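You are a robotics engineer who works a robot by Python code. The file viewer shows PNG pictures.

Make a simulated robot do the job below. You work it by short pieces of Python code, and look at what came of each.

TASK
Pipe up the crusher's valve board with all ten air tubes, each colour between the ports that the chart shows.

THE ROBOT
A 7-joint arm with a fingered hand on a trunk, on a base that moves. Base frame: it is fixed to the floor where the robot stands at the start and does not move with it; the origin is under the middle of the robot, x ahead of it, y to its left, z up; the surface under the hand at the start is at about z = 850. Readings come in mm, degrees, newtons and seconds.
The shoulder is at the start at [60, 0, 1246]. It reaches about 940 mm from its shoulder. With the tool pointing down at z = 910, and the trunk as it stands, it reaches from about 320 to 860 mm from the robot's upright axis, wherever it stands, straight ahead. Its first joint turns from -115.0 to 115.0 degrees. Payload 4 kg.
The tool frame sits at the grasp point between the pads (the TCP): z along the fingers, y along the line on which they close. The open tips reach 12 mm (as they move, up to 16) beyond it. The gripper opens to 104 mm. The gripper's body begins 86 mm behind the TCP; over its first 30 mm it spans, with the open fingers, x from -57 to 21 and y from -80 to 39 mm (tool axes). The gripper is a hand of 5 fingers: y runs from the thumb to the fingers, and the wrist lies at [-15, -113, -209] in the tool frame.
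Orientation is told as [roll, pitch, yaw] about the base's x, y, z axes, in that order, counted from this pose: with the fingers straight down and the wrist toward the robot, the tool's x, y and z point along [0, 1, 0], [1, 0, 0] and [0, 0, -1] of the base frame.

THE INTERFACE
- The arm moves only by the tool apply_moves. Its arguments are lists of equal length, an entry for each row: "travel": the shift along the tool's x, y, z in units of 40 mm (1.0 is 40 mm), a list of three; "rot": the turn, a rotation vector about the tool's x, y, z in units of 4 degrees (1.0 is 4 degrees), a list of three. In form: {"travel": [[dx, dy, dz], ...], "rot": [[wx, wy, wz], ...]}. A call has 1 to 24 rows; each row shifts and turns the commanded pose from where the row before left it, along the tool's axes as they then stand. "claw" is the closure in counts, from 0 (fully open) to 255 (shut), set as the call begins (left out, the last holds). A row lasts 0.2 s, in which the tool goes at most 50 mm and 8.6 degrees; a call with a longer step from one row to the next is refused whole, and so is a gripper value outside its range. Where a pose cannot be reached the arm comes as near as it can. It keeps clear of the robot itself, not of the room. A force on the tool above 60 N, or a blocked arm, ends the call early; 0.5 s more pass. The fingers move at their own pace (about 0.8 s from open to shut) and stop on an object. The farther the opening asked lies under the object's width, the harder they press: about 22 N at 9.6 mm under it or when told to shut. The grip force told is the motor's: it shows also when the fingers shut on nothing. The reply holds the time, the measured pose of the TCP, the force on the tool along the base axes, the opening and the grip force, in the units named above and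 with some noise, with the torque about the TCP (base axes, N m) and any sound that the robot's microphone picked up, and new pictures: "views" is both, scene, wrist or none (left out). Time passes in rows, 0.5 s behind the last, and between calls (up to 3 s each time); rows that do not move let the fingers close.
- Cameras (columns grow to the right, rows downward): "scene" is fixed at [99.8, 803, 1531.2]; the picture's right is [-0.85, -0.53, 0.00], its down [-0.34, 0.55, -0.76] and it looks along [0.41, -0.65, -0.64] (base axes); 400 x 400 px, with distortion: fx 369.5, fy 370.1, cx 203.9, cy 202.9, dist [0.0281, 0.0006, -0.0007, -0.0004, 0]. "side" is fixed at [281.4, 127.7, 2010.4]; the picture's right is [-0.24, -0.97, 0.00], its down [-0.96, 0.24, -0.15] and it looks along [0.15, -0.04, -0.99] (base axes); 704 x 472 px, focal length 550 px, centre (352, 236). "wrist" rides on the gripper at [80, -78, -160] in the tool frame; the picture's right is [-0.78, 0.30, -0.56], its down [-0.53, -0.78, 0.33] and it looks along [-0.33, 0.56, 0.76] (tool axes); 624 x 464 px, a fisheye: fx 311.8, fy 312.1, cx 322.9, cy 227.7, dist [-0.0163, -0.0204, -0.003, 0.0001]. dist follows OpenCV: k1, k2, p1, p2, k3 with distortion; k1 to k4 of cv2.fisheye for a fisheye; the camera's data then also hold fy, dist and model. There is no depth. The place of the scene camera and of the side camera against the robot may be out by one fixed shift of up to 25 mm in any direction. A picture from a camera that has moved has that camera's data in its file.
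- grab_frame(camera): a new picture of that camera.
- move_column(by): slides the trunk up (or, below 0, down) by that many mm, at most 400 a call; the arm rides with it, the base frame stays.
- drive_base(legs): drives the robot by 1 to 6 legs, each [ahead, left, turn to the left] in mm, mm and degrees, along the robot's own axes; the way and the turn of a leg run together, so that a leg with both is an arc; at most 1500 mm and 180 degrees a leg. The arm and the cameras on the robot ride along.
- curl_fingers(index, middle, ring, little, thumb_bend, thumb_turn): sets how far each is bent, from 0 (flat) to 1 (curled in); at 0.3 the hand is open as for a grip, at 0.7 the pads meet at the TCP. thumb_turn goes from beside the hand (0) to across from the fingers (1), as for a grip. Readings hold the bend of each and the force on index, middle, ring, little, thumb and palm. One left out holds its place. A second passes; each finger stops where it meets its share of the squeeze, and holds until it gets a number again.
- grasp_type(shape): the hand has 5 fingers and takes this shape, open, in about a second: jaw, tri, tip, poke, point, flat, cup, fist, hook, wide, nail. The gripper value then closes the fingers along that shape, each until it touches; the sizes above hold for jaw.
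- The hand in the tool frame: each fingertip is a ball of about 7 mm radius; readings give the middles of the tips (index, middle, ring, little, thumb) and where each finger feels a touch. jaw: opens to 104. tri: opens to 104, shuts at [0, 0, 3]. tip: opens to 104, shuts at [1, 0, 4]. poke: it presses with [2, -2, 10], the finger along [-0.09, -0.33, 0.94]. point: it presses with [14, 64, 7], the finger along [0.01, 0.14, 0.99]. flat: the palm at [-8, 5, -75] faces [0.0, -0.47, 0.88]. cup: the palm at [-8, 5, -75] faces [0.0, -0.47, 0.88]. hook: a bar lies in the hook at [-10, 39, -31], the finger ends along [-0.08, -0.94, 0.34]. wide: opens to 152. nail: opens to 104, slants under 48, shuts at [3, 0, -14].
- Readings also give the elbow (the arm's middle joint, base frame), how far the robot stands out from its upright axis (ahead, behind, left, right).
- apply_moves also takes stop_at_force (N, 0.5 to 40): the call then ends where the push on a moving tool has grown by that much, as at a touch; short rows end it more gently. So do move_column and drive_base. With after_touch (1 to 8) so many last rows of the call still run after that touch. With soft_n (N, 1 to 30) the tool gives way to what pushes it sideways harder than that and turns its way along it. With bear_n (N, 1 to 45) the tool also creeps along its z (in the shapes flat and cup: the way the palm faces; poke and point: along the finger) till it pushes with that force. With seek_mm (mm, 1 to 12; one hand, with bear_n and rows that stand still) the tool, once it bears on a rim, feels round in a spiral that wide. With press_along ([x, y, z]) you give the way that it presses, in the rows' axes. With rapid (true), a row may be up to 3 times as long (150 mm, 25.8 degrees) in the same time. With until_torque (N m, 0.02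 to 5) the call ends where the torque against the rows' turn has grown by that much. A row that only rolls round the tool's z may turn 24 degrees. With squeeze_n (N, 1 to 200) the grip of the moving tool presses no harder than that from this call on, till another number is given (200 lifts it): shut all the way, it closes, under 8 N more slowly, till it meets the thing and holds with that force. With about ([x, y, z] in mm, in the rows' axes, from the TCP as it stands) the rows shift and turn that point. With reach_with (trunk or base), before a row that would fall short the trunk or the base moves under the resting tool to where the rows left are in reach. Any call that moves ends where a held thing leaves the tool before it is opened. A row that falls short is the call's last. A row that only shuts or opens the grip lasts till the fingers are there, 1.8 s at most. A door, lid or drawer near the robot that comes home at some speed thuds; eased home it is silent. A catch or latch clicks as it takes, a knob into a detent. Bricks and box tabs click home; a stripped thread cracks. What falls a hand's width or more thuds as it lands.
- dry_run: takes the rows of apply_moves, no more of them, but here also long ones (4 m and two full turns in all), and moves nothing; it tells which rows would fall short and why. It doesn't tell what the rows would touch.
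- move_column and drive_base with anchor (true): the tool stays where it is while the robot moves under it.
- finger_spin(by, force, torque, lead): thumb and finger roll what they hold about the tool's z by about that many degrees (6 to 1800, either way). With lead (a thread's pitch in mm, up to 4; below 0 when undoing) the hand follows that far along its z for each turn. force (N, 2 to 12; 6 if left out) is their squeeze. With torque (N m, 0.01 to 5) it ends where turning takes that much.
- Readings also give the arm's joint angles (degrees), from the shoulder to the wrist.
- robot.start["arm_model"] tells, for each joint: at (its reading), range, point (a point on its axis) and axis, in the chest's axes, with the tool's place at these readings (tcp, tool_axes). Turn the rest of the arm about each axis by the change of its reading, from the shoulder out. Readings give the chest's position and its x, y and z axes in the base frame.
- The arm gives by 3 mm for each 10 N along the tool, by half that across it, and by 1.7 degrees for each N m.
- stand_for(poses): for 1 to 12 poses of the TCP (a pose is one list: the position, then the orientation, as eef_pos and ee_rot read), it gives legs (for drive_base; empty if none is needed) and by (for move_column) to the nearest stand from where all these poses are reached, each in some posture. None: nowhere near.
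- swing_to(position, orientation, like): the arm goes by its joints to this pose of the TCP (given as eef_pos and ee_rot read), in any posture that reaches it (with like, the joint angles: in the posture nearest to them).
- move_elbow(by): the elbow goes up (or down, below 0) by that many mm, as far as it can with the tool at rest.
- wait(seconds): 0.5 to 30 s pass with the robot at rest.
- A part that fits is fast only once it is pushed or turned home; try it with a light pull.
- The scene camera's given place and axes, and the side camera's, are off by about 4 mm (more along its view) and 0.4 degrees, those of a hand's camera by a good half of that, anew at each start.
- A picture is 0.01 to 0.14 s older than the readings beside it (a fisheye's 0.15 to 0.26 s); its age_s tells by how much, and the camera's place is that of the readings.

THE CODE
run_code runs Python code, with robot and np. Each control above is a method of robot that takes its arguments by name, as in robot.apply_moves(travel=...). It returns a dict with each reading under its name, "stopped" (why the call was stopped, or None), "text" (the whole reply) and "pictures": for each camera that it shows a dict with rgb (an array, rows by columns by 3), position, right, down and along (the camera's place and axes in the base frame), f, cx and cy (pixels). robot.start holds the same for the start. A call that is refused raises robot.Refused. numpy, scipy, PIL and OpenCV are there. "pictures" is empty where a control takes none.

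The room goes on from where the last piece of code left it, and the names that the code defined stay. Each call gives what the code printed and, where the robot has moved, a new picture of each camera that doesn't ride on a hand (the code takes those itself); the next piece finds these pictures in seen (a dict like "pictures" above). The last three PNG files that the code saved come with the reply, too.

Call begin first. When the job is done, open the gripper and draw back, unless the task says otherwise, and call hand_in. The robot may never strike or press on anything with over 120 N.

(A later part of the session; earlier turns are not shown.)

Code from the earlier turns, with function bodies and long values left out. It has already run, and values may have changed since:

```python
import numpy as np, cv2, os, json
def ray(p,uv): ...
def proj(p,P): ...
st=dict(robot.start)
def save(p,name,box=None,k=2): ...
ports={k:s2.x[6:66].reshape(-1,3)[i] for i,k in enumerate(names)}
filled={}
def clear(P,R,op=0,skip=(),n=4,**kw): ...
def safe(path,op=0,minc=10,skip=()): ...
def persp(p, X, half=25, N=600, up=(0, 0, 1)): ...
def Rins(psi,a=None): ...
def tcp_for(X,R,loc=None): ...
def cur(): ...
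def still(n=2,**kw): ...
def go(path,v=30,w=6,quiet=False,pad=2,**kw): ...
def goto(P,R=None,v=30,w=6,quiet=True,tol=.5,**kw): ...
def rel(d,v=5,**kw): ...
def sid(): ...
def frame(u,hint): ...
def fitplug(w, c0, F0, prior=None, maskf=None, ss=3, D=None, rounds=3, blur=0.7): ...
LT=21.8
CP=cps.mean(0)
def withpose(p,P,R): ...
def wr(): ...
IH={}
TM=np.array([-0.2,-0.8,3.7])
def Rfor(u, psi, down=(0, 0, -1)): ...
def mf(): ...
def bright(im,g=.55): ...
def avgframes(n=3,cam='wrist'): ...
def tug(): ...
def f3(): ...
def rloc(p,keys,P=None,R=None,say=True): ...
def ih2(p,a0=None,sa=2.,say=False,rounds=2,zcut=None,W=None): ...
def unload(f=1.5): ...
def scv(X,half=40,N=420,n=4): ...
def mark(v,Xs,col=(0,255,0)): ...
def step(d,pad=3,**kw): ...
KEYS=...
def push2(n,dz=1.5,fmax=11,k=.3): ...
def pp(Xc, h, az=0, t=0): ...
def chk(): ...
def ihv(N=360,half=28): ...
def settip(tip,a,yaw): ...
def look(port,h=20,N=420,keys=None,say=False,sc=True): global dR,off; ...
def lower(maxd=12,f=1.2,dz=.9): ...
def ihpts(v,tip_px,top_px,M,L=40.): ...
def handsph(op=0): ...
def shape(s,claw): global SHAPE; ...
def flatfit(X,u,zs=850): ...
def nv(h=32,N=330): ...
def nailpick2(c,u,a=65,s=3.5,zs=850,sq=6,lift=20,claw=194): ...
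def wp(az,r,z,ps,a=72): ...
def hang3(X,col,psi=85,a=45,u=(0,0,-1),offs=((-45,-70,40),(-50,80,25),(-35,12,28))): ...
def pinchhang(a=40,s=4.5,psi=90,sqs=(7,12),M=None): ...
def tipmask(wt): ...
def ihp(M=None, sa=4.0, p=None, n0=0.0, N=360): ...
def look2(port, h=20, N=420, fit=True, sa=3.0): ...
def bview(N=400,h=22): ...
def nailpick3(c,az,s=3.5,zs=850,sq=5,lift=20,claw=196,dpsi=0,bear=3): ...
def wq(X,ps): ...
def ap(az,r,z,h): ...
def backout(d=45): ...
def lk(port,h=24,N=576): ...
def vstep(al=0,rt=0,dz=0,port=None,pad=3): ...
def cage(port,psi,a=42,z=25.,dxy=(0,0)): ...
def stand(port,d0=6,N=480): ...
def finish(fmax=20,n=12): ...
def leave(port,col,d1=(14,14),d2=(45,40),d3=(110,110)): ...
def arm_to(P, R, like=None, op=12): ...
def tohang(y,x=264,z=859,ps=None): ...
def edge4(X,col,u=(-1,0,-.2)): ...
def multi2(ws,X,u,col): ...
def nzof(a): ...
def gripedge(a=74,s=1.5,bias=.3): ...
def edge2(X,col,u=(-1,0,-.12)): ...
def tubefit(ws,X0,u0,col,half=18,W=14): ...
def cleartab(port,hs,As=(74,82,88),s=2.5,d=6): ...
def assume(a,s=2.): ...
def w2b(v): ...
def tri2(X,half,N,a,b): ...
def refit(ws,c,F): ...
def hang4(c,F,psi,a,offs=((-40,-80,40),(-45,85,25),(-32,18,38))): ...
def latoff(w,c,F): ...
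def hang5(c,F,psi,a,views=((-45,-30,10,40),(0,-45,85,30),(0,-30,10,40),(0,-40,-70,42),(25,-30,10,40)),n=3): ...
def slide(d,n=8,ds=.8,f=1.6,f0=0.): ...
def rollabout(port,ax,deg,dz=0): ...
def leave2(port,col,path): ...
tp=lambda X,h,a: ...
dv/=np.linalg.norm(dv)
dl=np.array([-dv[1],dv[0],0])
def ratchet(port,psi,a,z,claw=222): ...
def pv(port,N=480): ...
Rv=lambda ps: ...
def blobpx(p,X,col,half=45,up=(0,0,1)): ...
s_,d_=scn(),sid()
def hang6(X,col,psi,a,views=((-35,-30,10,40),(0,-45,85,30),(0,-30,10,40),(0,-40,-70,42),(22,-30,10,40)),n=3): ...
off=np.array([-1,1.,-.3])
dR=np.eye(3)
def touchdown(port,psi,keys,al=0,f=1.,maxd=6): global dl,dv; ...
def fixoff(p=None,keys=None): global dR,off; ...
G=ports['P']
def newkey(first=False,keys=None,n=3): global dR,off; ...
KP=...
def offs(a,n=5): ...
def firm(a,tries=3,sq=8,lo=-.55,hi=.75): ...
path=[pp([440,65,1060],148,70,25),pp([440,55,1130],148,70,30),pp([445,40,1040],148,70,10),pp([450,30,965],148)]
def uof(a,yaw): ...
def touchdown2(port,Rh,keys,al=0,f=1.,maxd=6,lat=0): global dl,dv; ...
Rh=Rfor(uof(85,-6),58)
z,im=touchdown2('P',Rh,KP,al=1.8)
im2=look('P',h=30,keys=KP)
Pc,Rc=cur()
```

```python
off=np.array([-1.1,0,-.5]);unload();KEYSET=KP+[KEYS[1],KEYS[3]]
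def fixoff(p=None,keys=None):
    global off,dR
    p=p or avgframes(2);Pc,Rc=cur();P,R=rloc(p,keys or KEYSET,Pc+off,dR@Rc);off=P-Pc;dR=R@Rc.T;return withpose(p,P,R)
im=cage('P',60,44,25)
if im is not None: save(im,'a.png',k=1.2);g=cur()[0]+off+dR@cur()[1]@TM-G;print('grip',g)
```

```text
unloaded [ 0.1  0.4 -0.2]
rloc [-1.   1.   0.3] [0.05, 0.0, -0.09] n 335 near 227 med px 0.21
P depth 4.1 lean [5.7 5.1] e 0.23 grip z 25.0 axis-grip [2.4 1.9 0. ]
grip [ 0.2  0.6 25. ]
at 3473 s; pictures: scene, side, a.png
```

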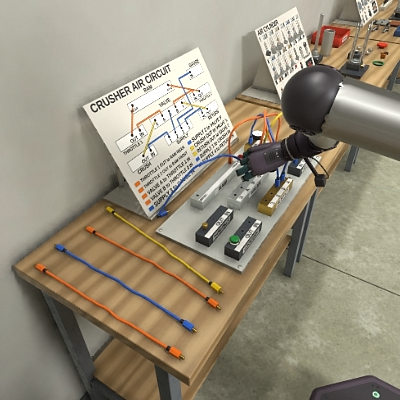

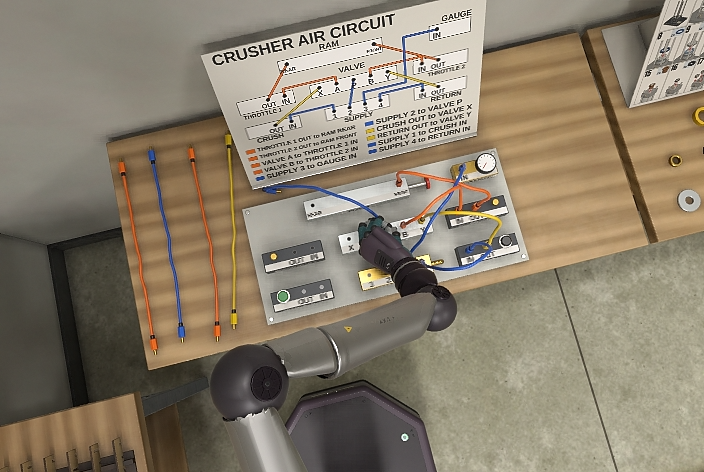

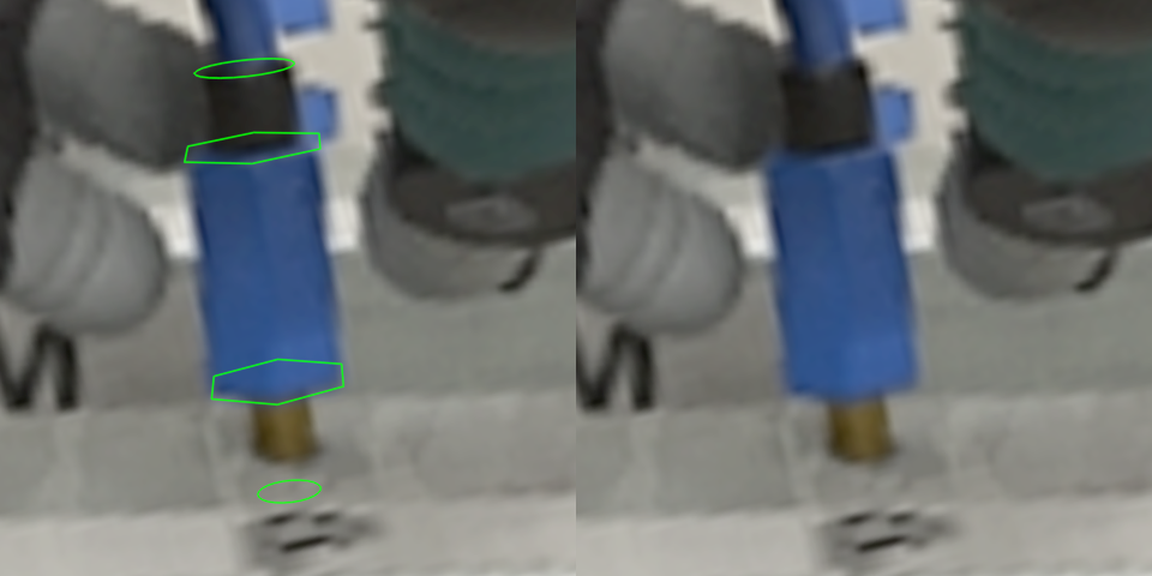

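```python
step([.9,.1,1.5],pad=1);ok=finish(18);print(ok);save(pv('P'),'a.png',k=1)
```

```text
bend [0.66, 0.67, 0.68] ff [2.9, 1.6, 2.6] tips [[8.0, 10.2, 4.2], [-7.8, 9.8, 3.6], [-0.3, -11.0, 2.4]] ['touch: [[6.2, 6.7, 7.8], [-7.1, 5.3, 1.9], -, -, [-0.2, -4.9, 3.5]]'] F [-0.9, 1.1, 0.6]
bend [0.68, 0.68, 0.68] ff [7.1, 5.7, 10.0] tips [[8.8, 8.7, 4.7], [-7.8, 9.8, 3.6], [0.6, -9.7, 3.7]] ['touch: [[6.7, 5.5, 6.7], [-7.1, 6.1, 1.8], -, -, [-0.2, -5.2, 3.5]]'] F [-2.0, 1.1, 1.7]
1.4 [-0.9  1.1  3.4] [9.4, 10.5, 16.2]  | 2.8 [-0.7  1.5  7.1] [9.2, 12.2, 16.5]  | 4.2 [-0.9  1.6  7.1] [9.0, 12.0, 16.8]  | 5.6 [-0.3  1.7  9.1] [8.6, 13.1, 17.1]  | 7.0 [-1.1  1.7 11. ] [8.4, 13.6, 18.2]  | 8.4 [-1.4  1.4 13.5] [8.1, 14.7, 18.6]  | 9.8 [-0.7  1.7 15.7] [8.1, 15.5, 18.8]  | 11.2 [-1.5  1.2 17.8] [8.2, 15.7, 19.9]  | 12.6 [-0.9  1.5 19.8] [8.0, 16.9, 19.7]  | 
False
at 3486 s; pictures: scene, side, a.png
```

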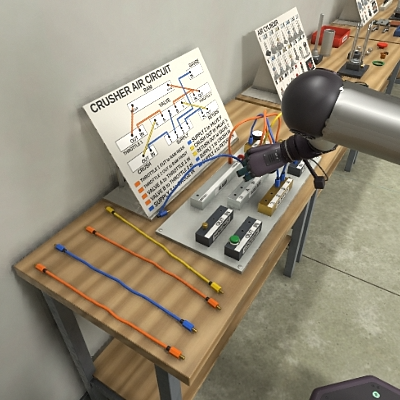

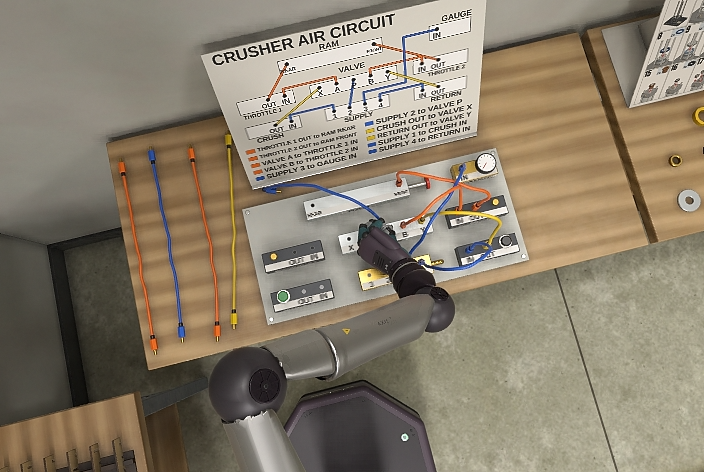

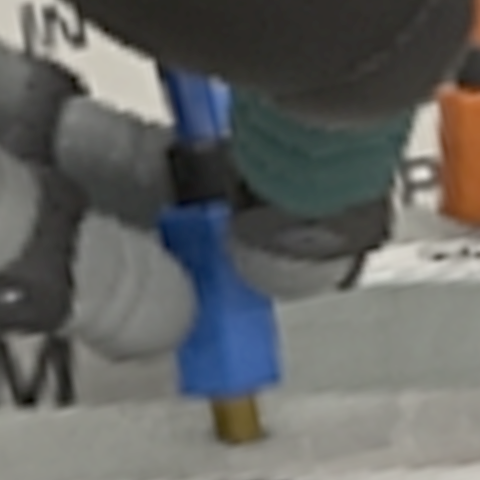

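```python
d=G-IH['w']['position'];d[2]=0;d/=np.linalg.norm(d)
ok=rollabout('P',d,3,2.) or rollabout('P',d,3,0) or rollabout('P',d,2.5,0)
save(pv('P'),'a.png',k=1);print(ok,cur()[0]+off+dR@cur()[1]@TM-G)
```

```text
[-0.   2.  16.6] [] [7.7, 16.0, 18.1]
[-0.7  2.6 15.5] [] [7.7, 15.7, 17.3]
[-0.3  2.2 15. ] [] [7.6, 14.3, 16.7]
False [ 0.3  0.4 23.2]
at 3489 s; pictures: scene, side, a.png
```

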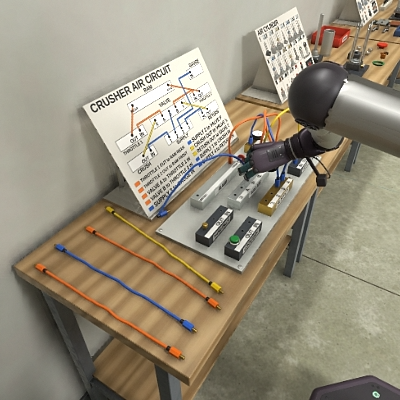

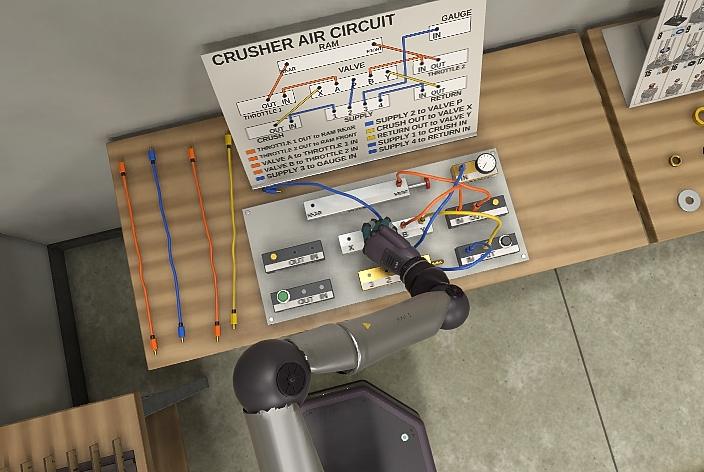

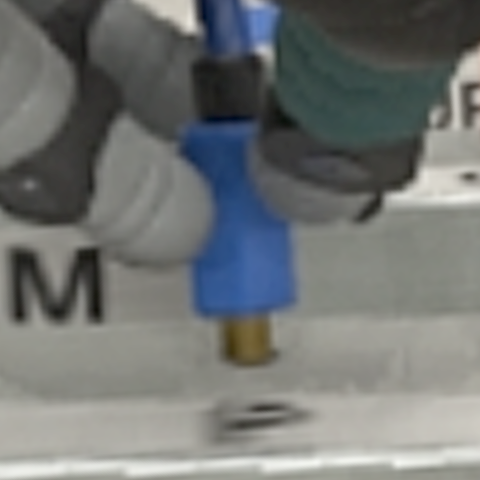

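```python
unload(1.5);im=stand('P');g=cur()[0]+off+dR@cur()[1]@TM-G;print('grip',g,mf());f3()
save(np.hstack([im,cv2.resize(bright(mark(scv(G+[0,0,15],30,420,n=4),[G,G+[0,0,30]]),.8),(480,480))]),'a.png',k=1)
```

```text
unloaded [-0.5  1.   0.9]
rloc [-1.1  0.9 -2.9] [0.09, 0.31, -0.02] n 339 near 221 med px 0.22
P depth 4.9 lean [8.5 0.4] e 0.29 grip z 24.3 axis-grip [4.3 0.3 0. ]
grip [-0.5  0.1 24.3] [-0.5  1.   0.9]
bend [0.7, 0.67, 0.69] ff [7.5, 9.9, 11.4] tips [[8.1, 6.9, 3.4], [-9.6, 10.8, 5.5], [-2.8, -9.2, 3.2]] ['touch: [[5.3, 3.8, 6.2], [-7.1, 6.7, 4.0], -, -, [-2.0, -4.4, 4.2]]'] F [-0.2, 0.7, 0.7]
at 3492 s; pictures: scene, side, a.png
```

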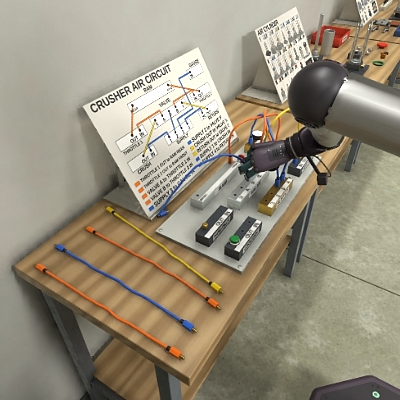

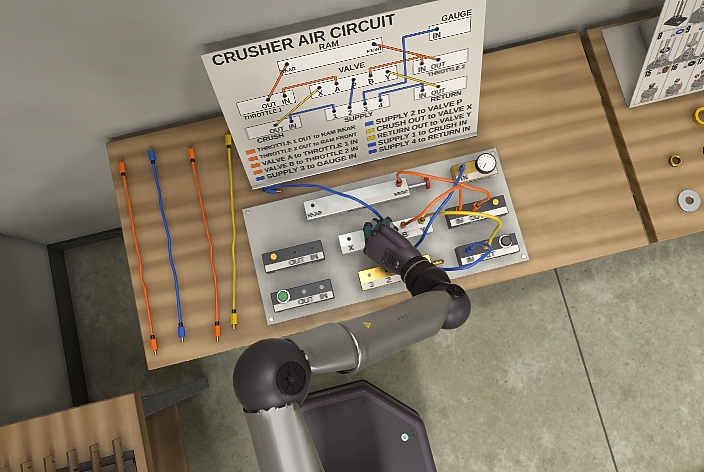

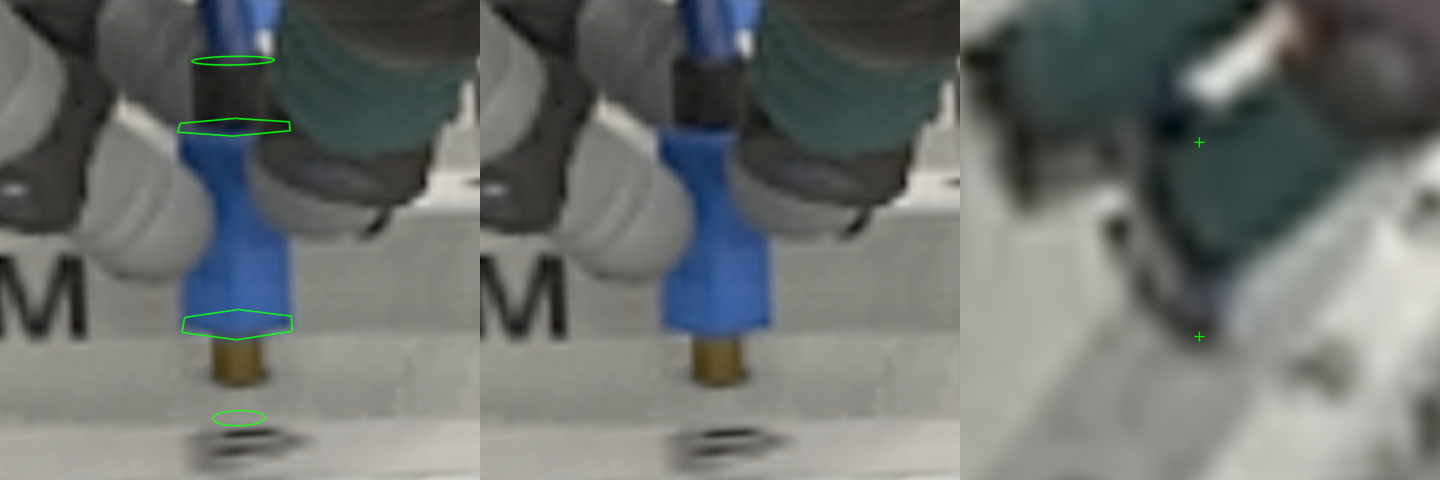

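```python
rollabout('P',[0,1,0],-7.5,0);im=stand('P');ok=push2(10,1.4,18,k=0.);save(np.hstack([im[:,:480],pv('P')]),'a.png',k=1.2)
```

```text
[-0.9  0.7  0. ] [] [8.0, 9.9, 11.6]
rloc [-0.6  1.  -1.6] [0.02, 0.15, -0.06] n 349 near 197 med px 0.28
P depth 4.8 lean [1.8 0.7] e 0.26 grip z 24.7 axis-grip [3.9 0.4 0. ]
1.4 [-0.6  1.5  3.5] [9.1, 12.7, 15.2]  | 2.8 [-0.5  1.4  5.2] [9.3, 13.1, 15.4]  | 4.2 [-0.3  1.7  6.5] [9.1, 13.9, 15.4]  | 5.6 [-0.3  1.6  8.5] [9.1, 14.6, 15.9]  | 7.0 [-0.9  2.2  9.7] [10.1, 15.1, 15.7]  | 8.4 [-0.7  2.2 11.4] [9.5, 15.6, 15.7]  | 9.8 [-0.2  1.9 12.6] [9.0, 16.0, 15.9]  | >> ['heard: snap']
11.2 [0.1 1.4 9.2] [8.5, 15.0, 15.5] ['heard: snap'] |
at 3501 s; pictures: scene, side, a.png
```

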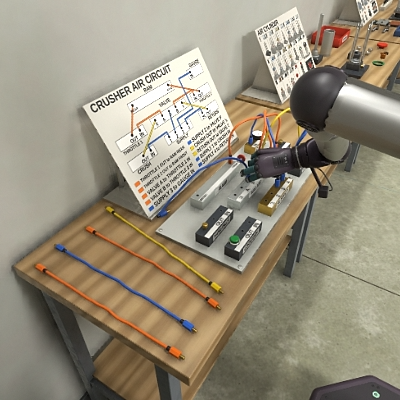

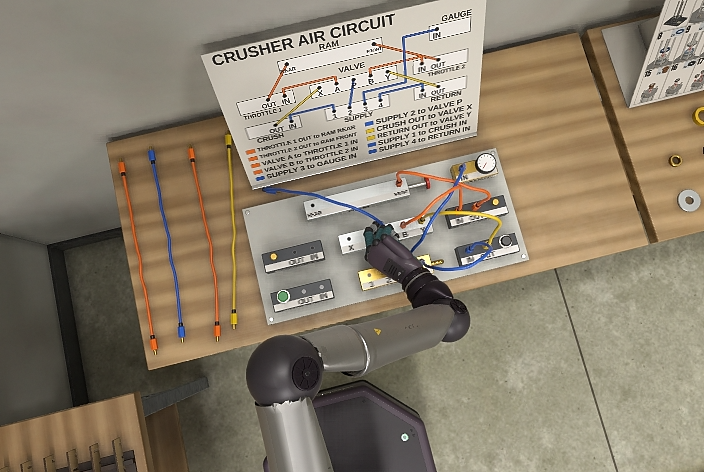

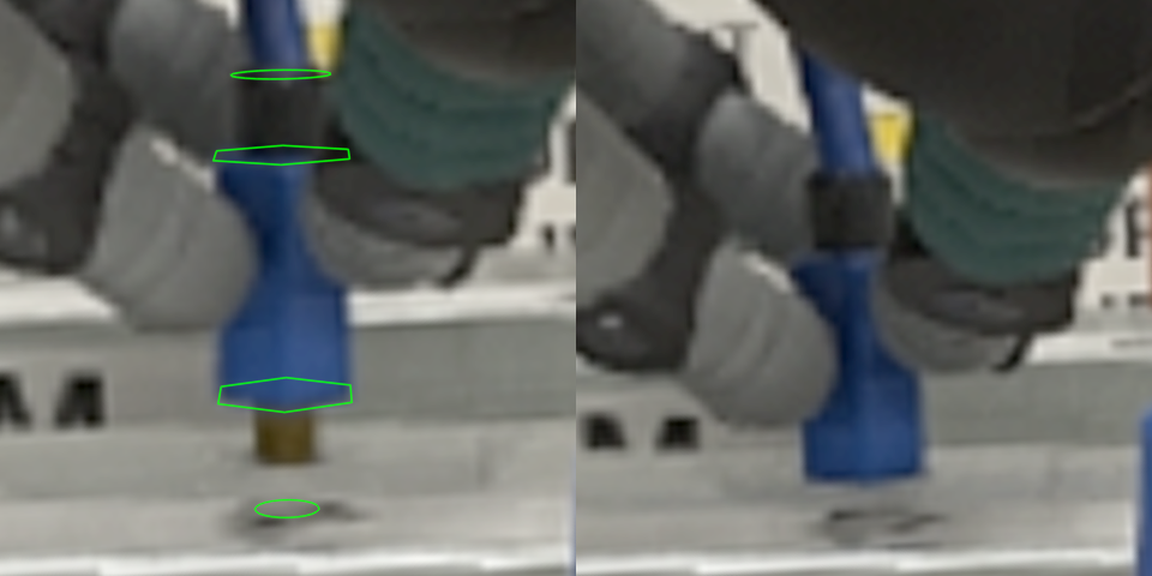

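```python
tug();still(3,claw=222);still(3,claw=205);im=stand('P',d0=9.5);IH['held']=False
p_,R_=cur();n=R_[:,2]*[1,1,0];n/=np.linalg.norm(n);path=[(p_-n*16+[0,0,10],R_),(p_-n*45+[0,0,20],R_)]
if safe(path,op=10,minc=0): go(path,v=9,quiet=True,stop_at_force=4)
filled['P']='b';still(2);w=fixoff();v=persp(w,[456,-10,905],60,900)['rgb'][250:650]
save(im,'a.png',k=1);save(bright(v,.7),'b.png',k=1.4)
```

```text
pull [5.7, 0.6, -0.1, -2.9] []
rloc [-0.7  0.6 -0.8] [0.0, -0.03, -0.13] n 326 near 181 med px 0.27
P depth 9.4 lean [-1.2  1.4] e 0.27 grip z 20.0 axis-grip [3.6 1.2 0. ]
rloc [-0.2  0.6 -0.2] [-0.0, -0.01, -0.12] n 322 near 205 med px 0.23
at 3513 s; pictures: scene, side, a.png, b.png
```

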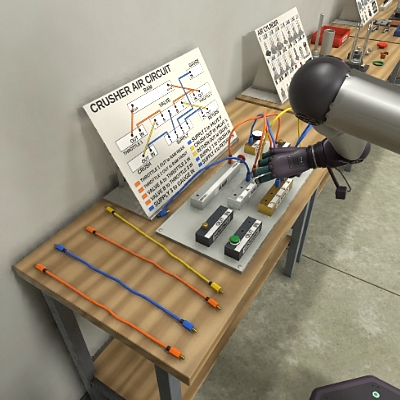

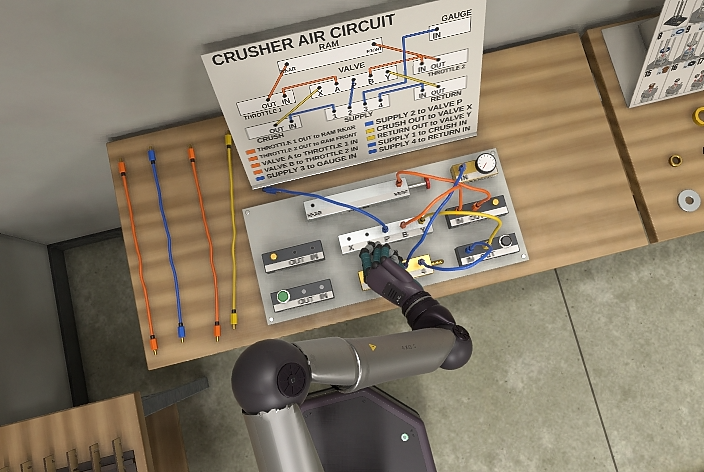

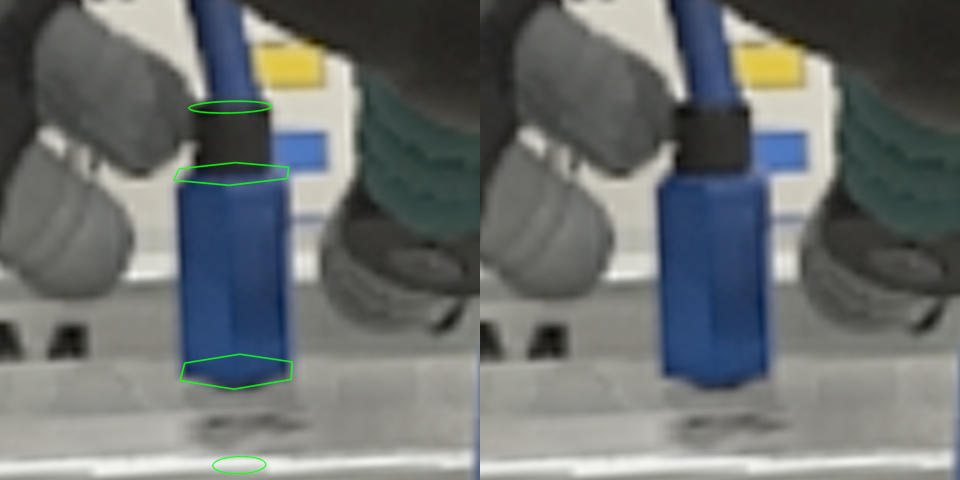

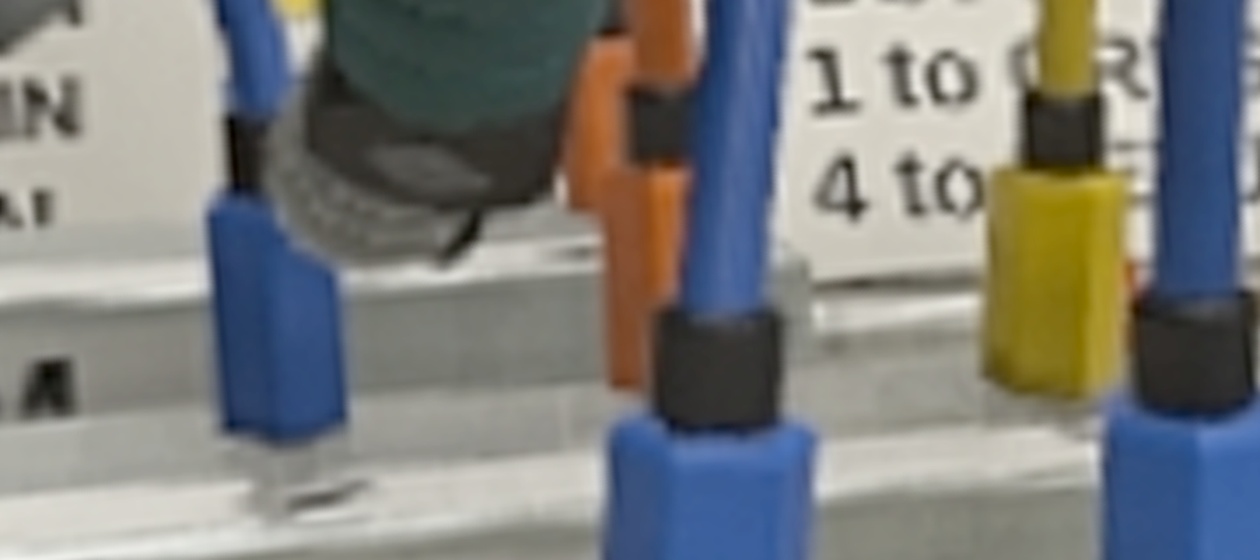

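```python
def depthof(w,port):
    X=ports[port]
    def pr(c,F):
        u=F[:,2];m=c+u*(X[2]-c[2])/u[2];d=(X-w['position'])*[1,1,0];d/=np.linalg.norm(d);return np.r_[(m-X)@d/.1,(m-X)[:2]/1.,u[:2]/.06]
    q=proj(w,X)[0];dn=proj(w,X-[0,0,5])[0]-q;dn/=np.linalg.norm(dn)
    c,F,e=fitplug(w,X+[0,0,LT-8.7],frame([0,0,-1],[0,1,0]),prior=pr,rounds=3,maskf=lambda xx,yy:(((xx-q[0])*dn[0]+(yy-q[1])*dn[1])>-1))
    return X[2]-(c+F[:,2]*LT)[2],e,c,F
def gallery(ws,names,N=150):
    rows=[]
    for w in ws:
        row=[]
        for k in names:
            X=ports[k];uv=proj(w,X+[0,0,15])[0]
            if not(25<uv[0]<599 and 25<uv[1]<439) or np.hypot(uv[0]-w['cx'],uv[1]-w['cy'])>290: row.append(np.zeros((N*3//2,N,3),np.uint8));continue
            v=persp(w,X+[0,0,13],22,N*3//2);im=np.ascontiguousarray(bright(mark(v,[X+[0,0,23.4]],(255,0,0)),.7)[:,N//4:N//4+N]);cv2.putText(im,k,(2,14),0,.5,(0,255,0),1);row.append(im)
        rows.append(np.hstack(row))
    return np.vstack(rows)
KEYSET=KP+KEYS[1:9]
views=[tp([300,150,1010],165,75),tp([300,60,1010],180,75),tp([290,-10,1010],185,75),tp([270,-80,1000],185,75)];wv=[]
if safe([tp([380,75,975],152,55)]+views,op=10,minc=5):
    go([tp([380,75,975],152,55)],v=12,quiet=True)
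    for P_,R_ in views: goto(P_,R_,v=25);still(2);wv.append(fixoff(avgframes(4)))
    save(gallery(wv,['P','B','Y','S3','S4','RIN','ROUT','T2IN','T2OUT','FRONT','GIN'],128),'a.png',k=1.2)
```

```text
rloc [-0.7  0.6 -0.4] [0.11, -0.06, -0.11] n 932 near 242 med px 0.26
rloc [-2.   0.3  0.6] [0.26, -0.04, -0.02] n 879 near 262 med px 0.30
rloc [-0.7 -0.   0.2] [0.08, 0.03, 0.1] n 746 near 280 med px 0.28
rloc [-0.   1.4  0.2] [0.06, 0.04, 0.1] n 868 near 343 med px 0.29
at 3524 s; pictures: scene, side, a.png
```

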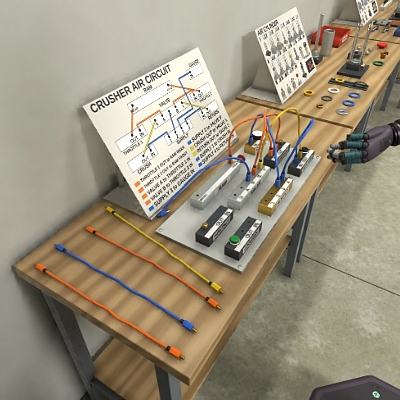

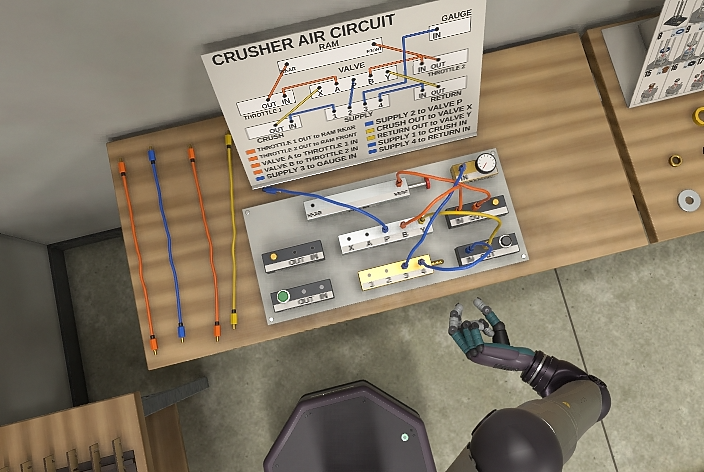

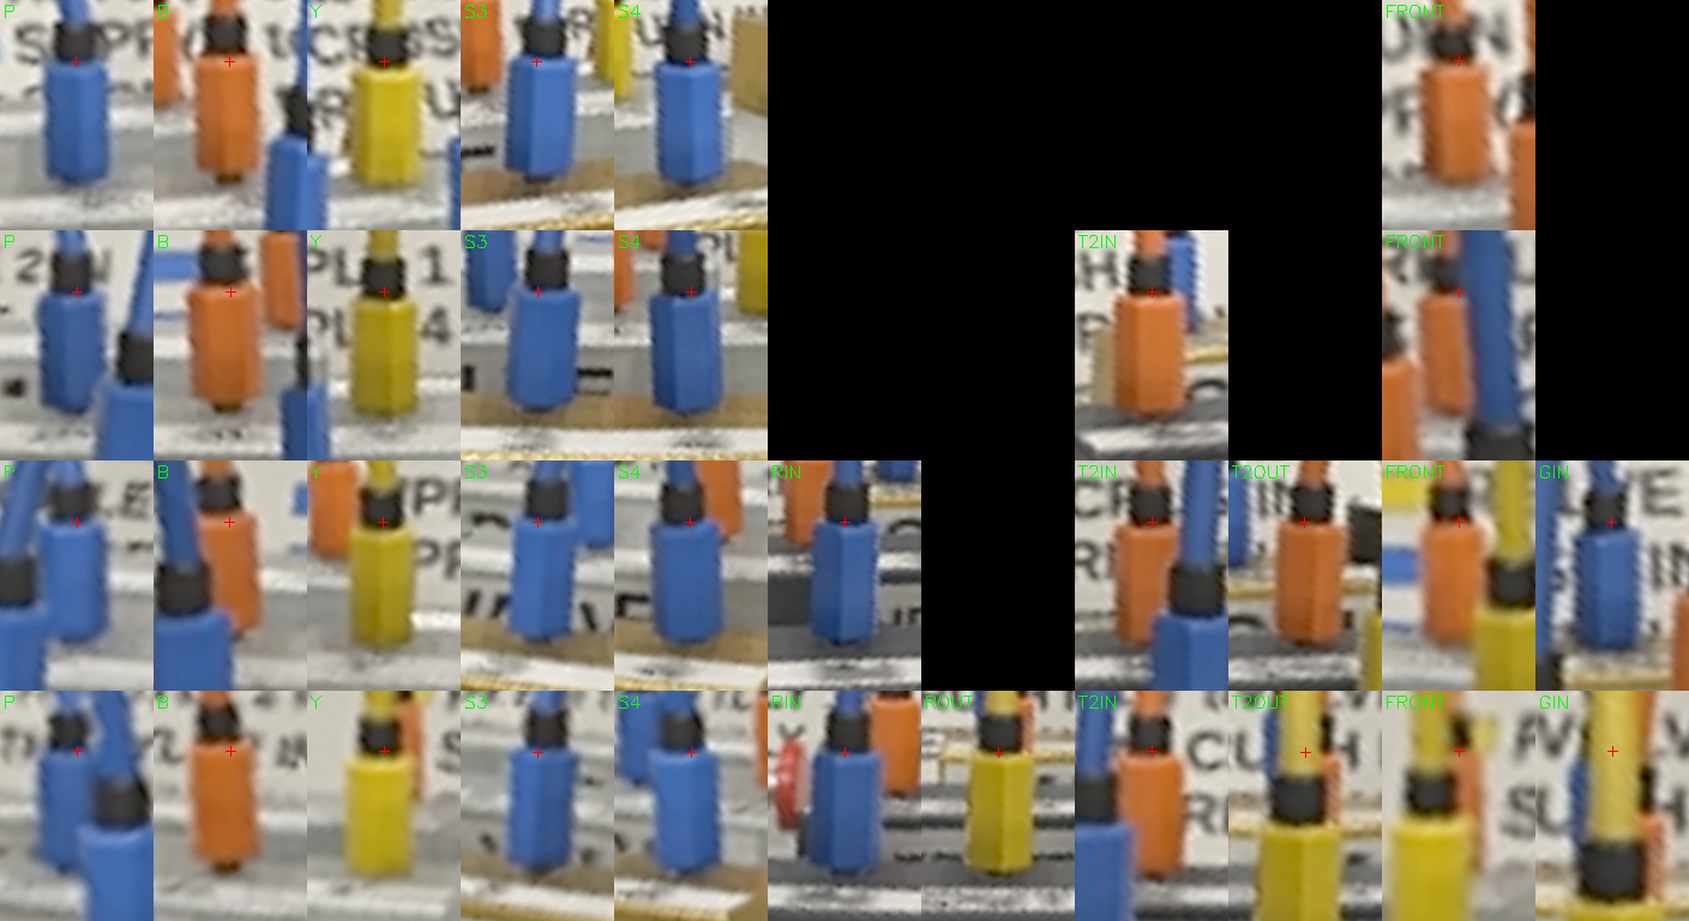

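```python
path=[tp([300,100,1080],170,55),(np.array([480,130,1050.]),Rv(-40))]
if safe(path,op=40):
    go(path,v=28,w=8,quiet=True,claw=130);still(2)
    def atz(p,uv,z): d=ray(p,np.array(uv,float))[0];return p['position']+d*(z-p['position'][2])/d[2]
    print([atz(d_,q,z) for q,z in (((370,214),975),((350,202),975),((325,192),950),((295,190),900))])
    w=wr();X0=atz(d_,(350,202),975);save(np.hstack([bright(mark(persp(w,X0,110,600),[X0,X0-[0,0,20]],(255,0,0)),.8),bright(mark(scv(X0,110,600,n=1),[X0,X0-[0,0,20]],(255,0,0)),.8)]),'a.png',k=1)
print(st['joint angles'])
```

```text
[array([479.3,  50.3, 975. ]), array([511.1,  81.5, 975. ]), array([547.8, 123. , 950. ]), array([579.1, 181.4, 900. ])]
[-24.9, 51.3, -46.5, 92.5, 36.1, 18.6, 9.9]
at 3531 s; pictures: scene, side, a.png
```

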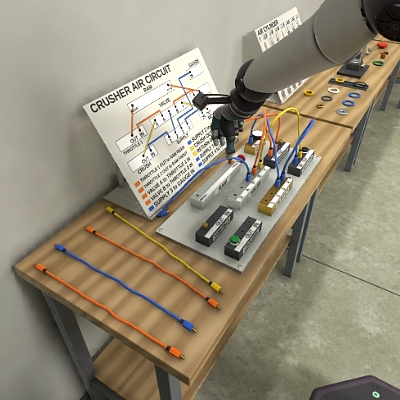

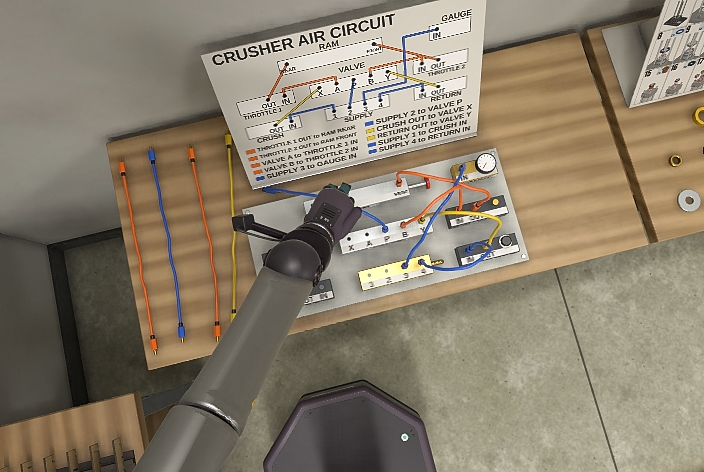

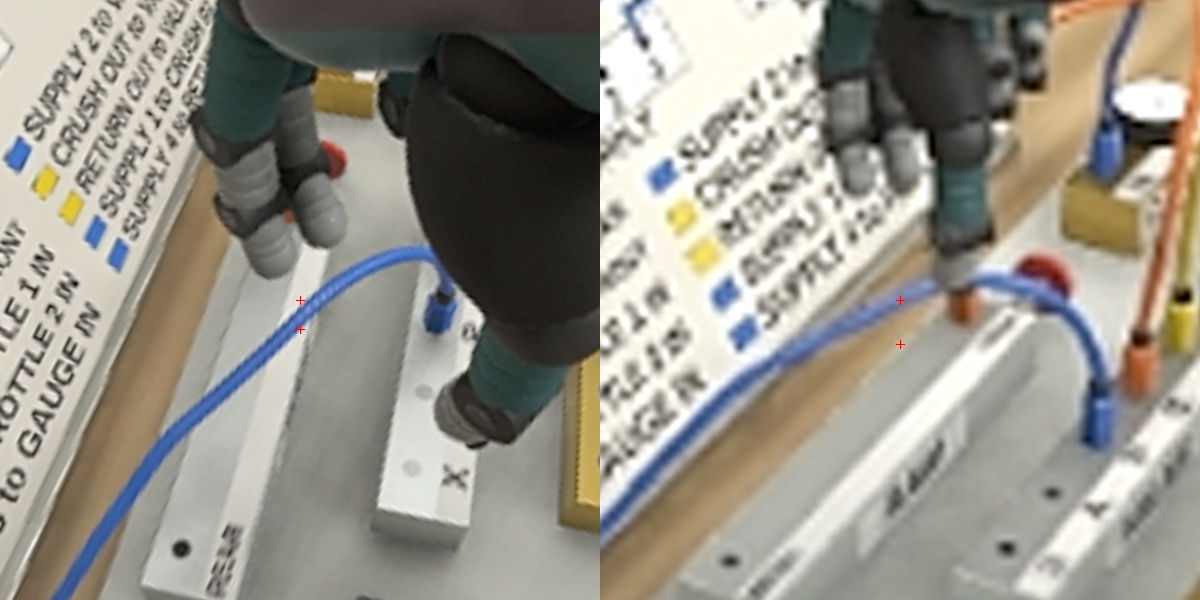

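```python
pa=[(np.array([530,102,1010.]),Rv(-40)),(np.array([530,102,942.]),Rv(-40))]
pb=[(np.array([535,125,985.]),Rv(-35)),(np.array([500,175,1020.]),Rv(-18)),(np.array([440,200,1020.]),Rv(3)),(np.array([420,205,985.]),Rv(8))]
if safe(pa+pb,op=40,minc=8):
    go(pa,v=14,quiet=True);still(6,claw=250,squeeze_n=3);i0=bright(scv(cur()[0],110,400,n=1)['rgb'],.8);go(pb,v=9,w=4,quiet=True);still(3)
    save(np.hstack([i0,bright(scv([440,200,930],170,400,n=1)['rgb'],.8),bright(persp(wr(),[430,250,900],150,400)['rgb'],.8)]),'a.png',k=1.1)
```

```text
at 3544 s; pictures: scene, side, a.png
```

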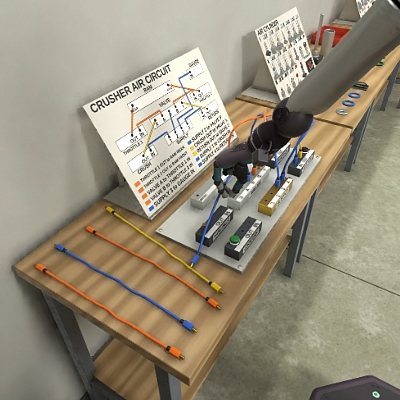

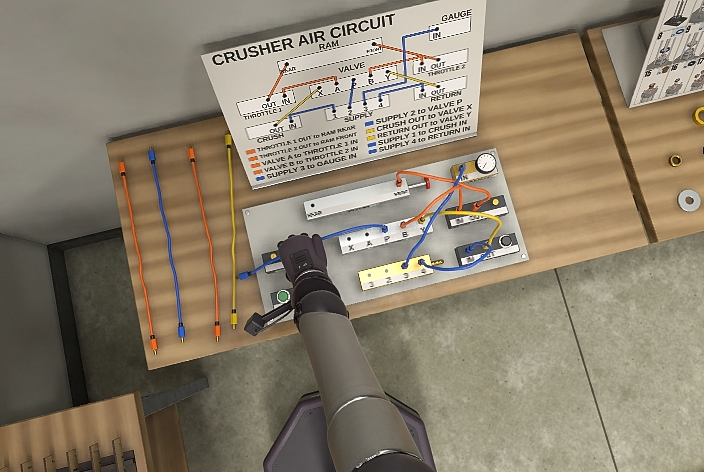

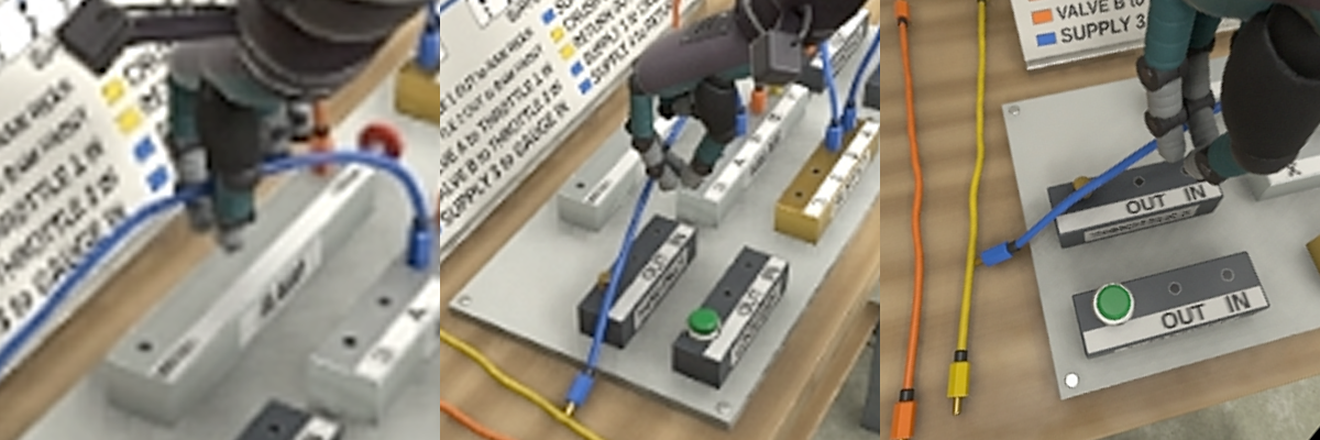

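```python
still(4,claw=150);rel([0,0,70],v=14,quiet=True);G=ports['B'];Rb=Rins(5,45);Pb=tcp_for(G+[0,0,23.5],Rb,TM);zt=Rb[:,2]
print(clear(Pb,Rb,op=8,skip=('P_B','B'),n=4))
path=[(Pb-zt*130,Rb),(Pb-zt*60,Rb)]
filled.pop('B');fp=filled.pop('P')
if safe(path+[(Pb,Rb)],op=14,minc=2):
    go(path[:1],v=25,w=7,quiet=True,claw=190);goto(*path[1],v=10);w=fixoff()
    save(np.hstack([bright(mark(persp(w,G+[0,25,45],80,560),[G,G+[0,0,23.5]],(255,0,0)),.7),bright(scv(G+[0,25,45],90,560,n=2)['rgb'],.8)]),'a.png',k=1.1)
filled['P']=fp;print(st['joint angles'])
```

```text
[(10.5, 'index', 'valve'), (16.1, 'index', 'P_P'), (16.5, 'thumb', 'valve'), (18.3, 'thumb', 'P_P')]
rloc [-0.7 -0.2 -0.4] [-0.1, -0.0, -0.15] n 665 near 153 med px 0.47
[-14.6, 62.7, -34.7, 99.9, 19.7, -22.0, -32.6]
at 3552 s; pictures: scene, side, a.png
```

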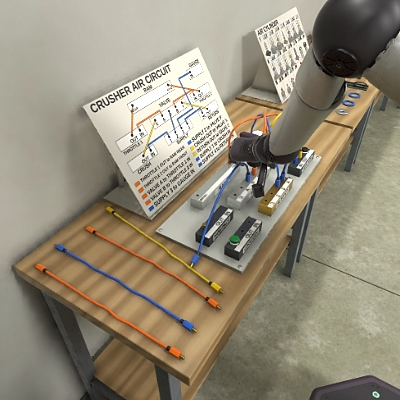

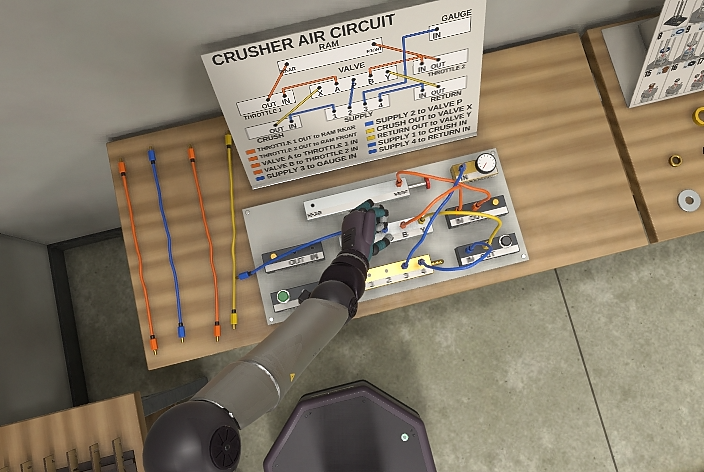

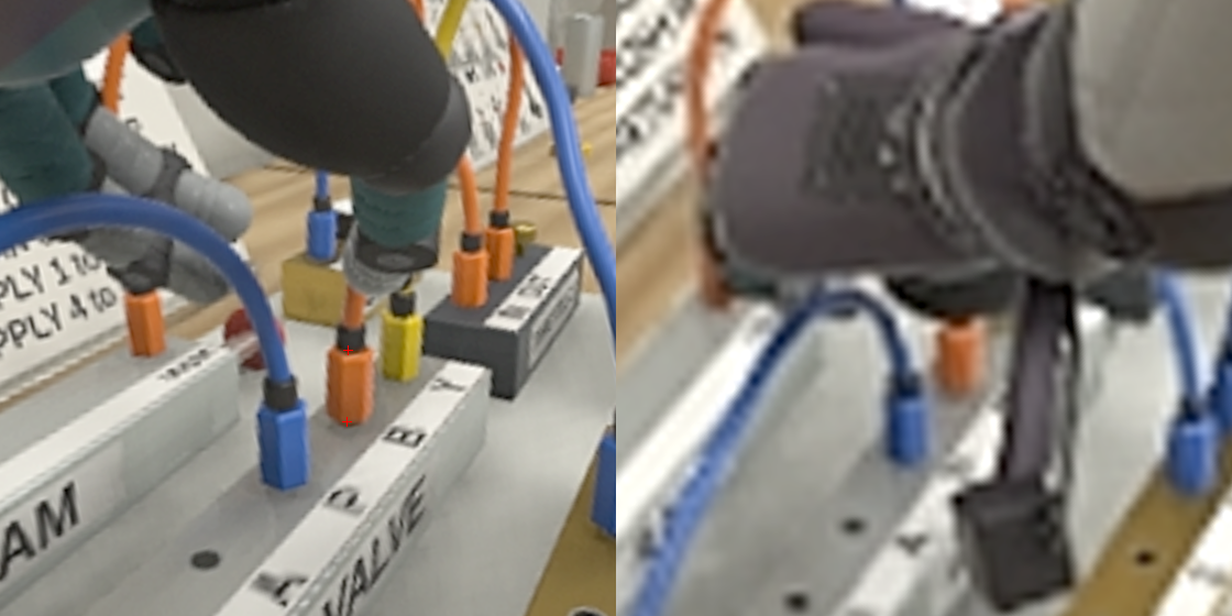

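```python
r=go([(Pb-off-zt*12,dR.T@Rb)],v=6,quiet=True,stop_at_force=3);still(2,claw=205);r=goto(Pb-off,dR.T@Rb,v=4,tol=.4);im=stand('B',d0=8);g=cur()[0]+off+dR@cur()[1]@TM-G;print('grip',g,mf());f3();save(im,'a.png',k=1.2)
```

```text
rloc [0.1 1.2 0.8] [0.16, 0.23, -0.25] n 653 near 147 med px 0.47
B depth 9.0 lean [ 0.7 -2.8] e 0.19 grip z 24.6 axis-grip [-0.6 -2.8  0. ]
grip [ 0.8  1.4 24.6] [0.2 1.6 1. ]
bend [0.62, 0.62, 0.62] ff [0.1, 0.0, 0.0] tips [[9.5, 16.7, 3.3], [-9.4, 18.0, 4.4], [-0.4, -18.0, 2.9]] [] F [-0.3, 1.6, 1.3]
at 3557 s; pictures: scene, side, a.png
```

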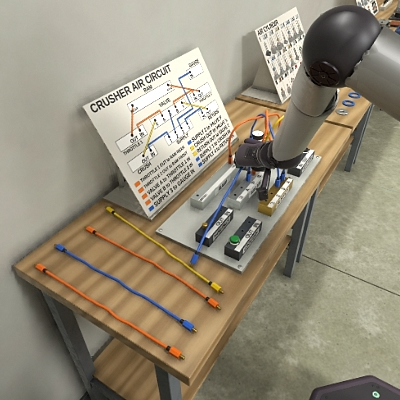

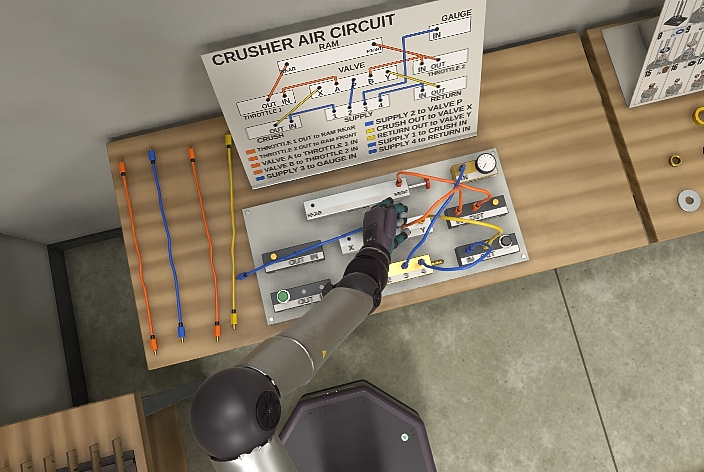

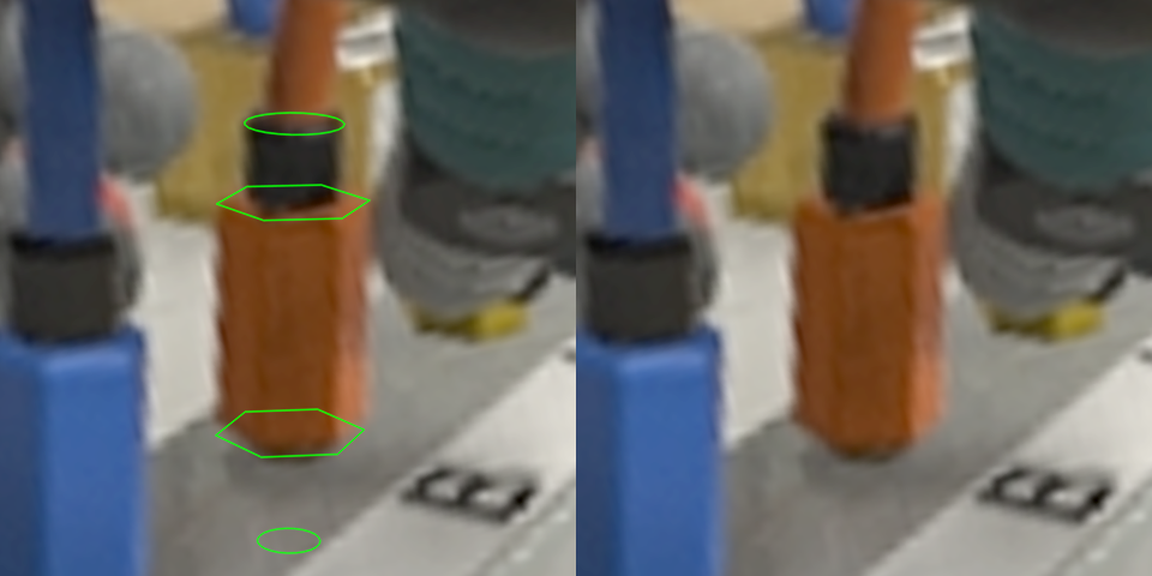

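```python
def press(fmax=15,n=8):
    still(7,claw=255,squeeze_n=3);f3()
    if max(st['finger forces'][0],st['finger forces'][1])<.8: return None
    still(3,squeeze_n=10);still(2,squeeze_n=16);return push2(n,1.4,fmax,k=0.)
step([-.7,-2.,-1.],pad=2);press(16);i1=pv('B');unload(1.5);still(3,claw=222);still(3,claw=205);im=stand('B',d0=9.5);save(np.hstack([i1,im]),'a.png',k=1)
```

```text
bend [0.68, 0.71, 0.65] ff [1.9, 1.7, 2.5] tips [[9.0, 10.1, 4.3], [-7.9, 4.9, 4.3], [0.1, -14.8, 3.7]] ['touch: [[7.2, 4.8, 6.0], [-4.0, 1.1, 4.2], -, -, [1.9, -8.9, 0.6]]'] F [0.4, 0.5, 2.2]
1.4 [0.5 1.8 4. ] [12.5, 0.0, 14.4]  | 2.8 [0.2 1.1 5.7] [11.6, 0.0, 14.8]  | 4.2 [-0.2  1.1  7.4] [11.7, 0.0, 14.7]  | 5.6 [-0.5  2.5 11.2] [11.6, 0.1, 15.2]  | 7.0 [ 0.3  2.1 12.1] [11.6, 0.1, 15.1]  | 8.4 [-0.   2.3 14. ] [11.3, 0.0, 15.3]  | 9.8 [-0.2  2.2 15.6] [11.5, 0.0, 15.8]  | 11.2 [-0.7  2.3 16. ] [11.6, 0.1, 16.5]  | 
unloaded [0.7 2.6 0.3]
rloc [-0.5  0.1  0. ] [-0.12, 0.17, -0.27] n 667 near 138 med px 0.47
B depth 9.8 lean [ 3.  -4.2] e 0.20 grip z 21.0 axis-grip [ 0.5 -0.3  0. ]
at 3576 s; pictures: scene, side, a.png
```

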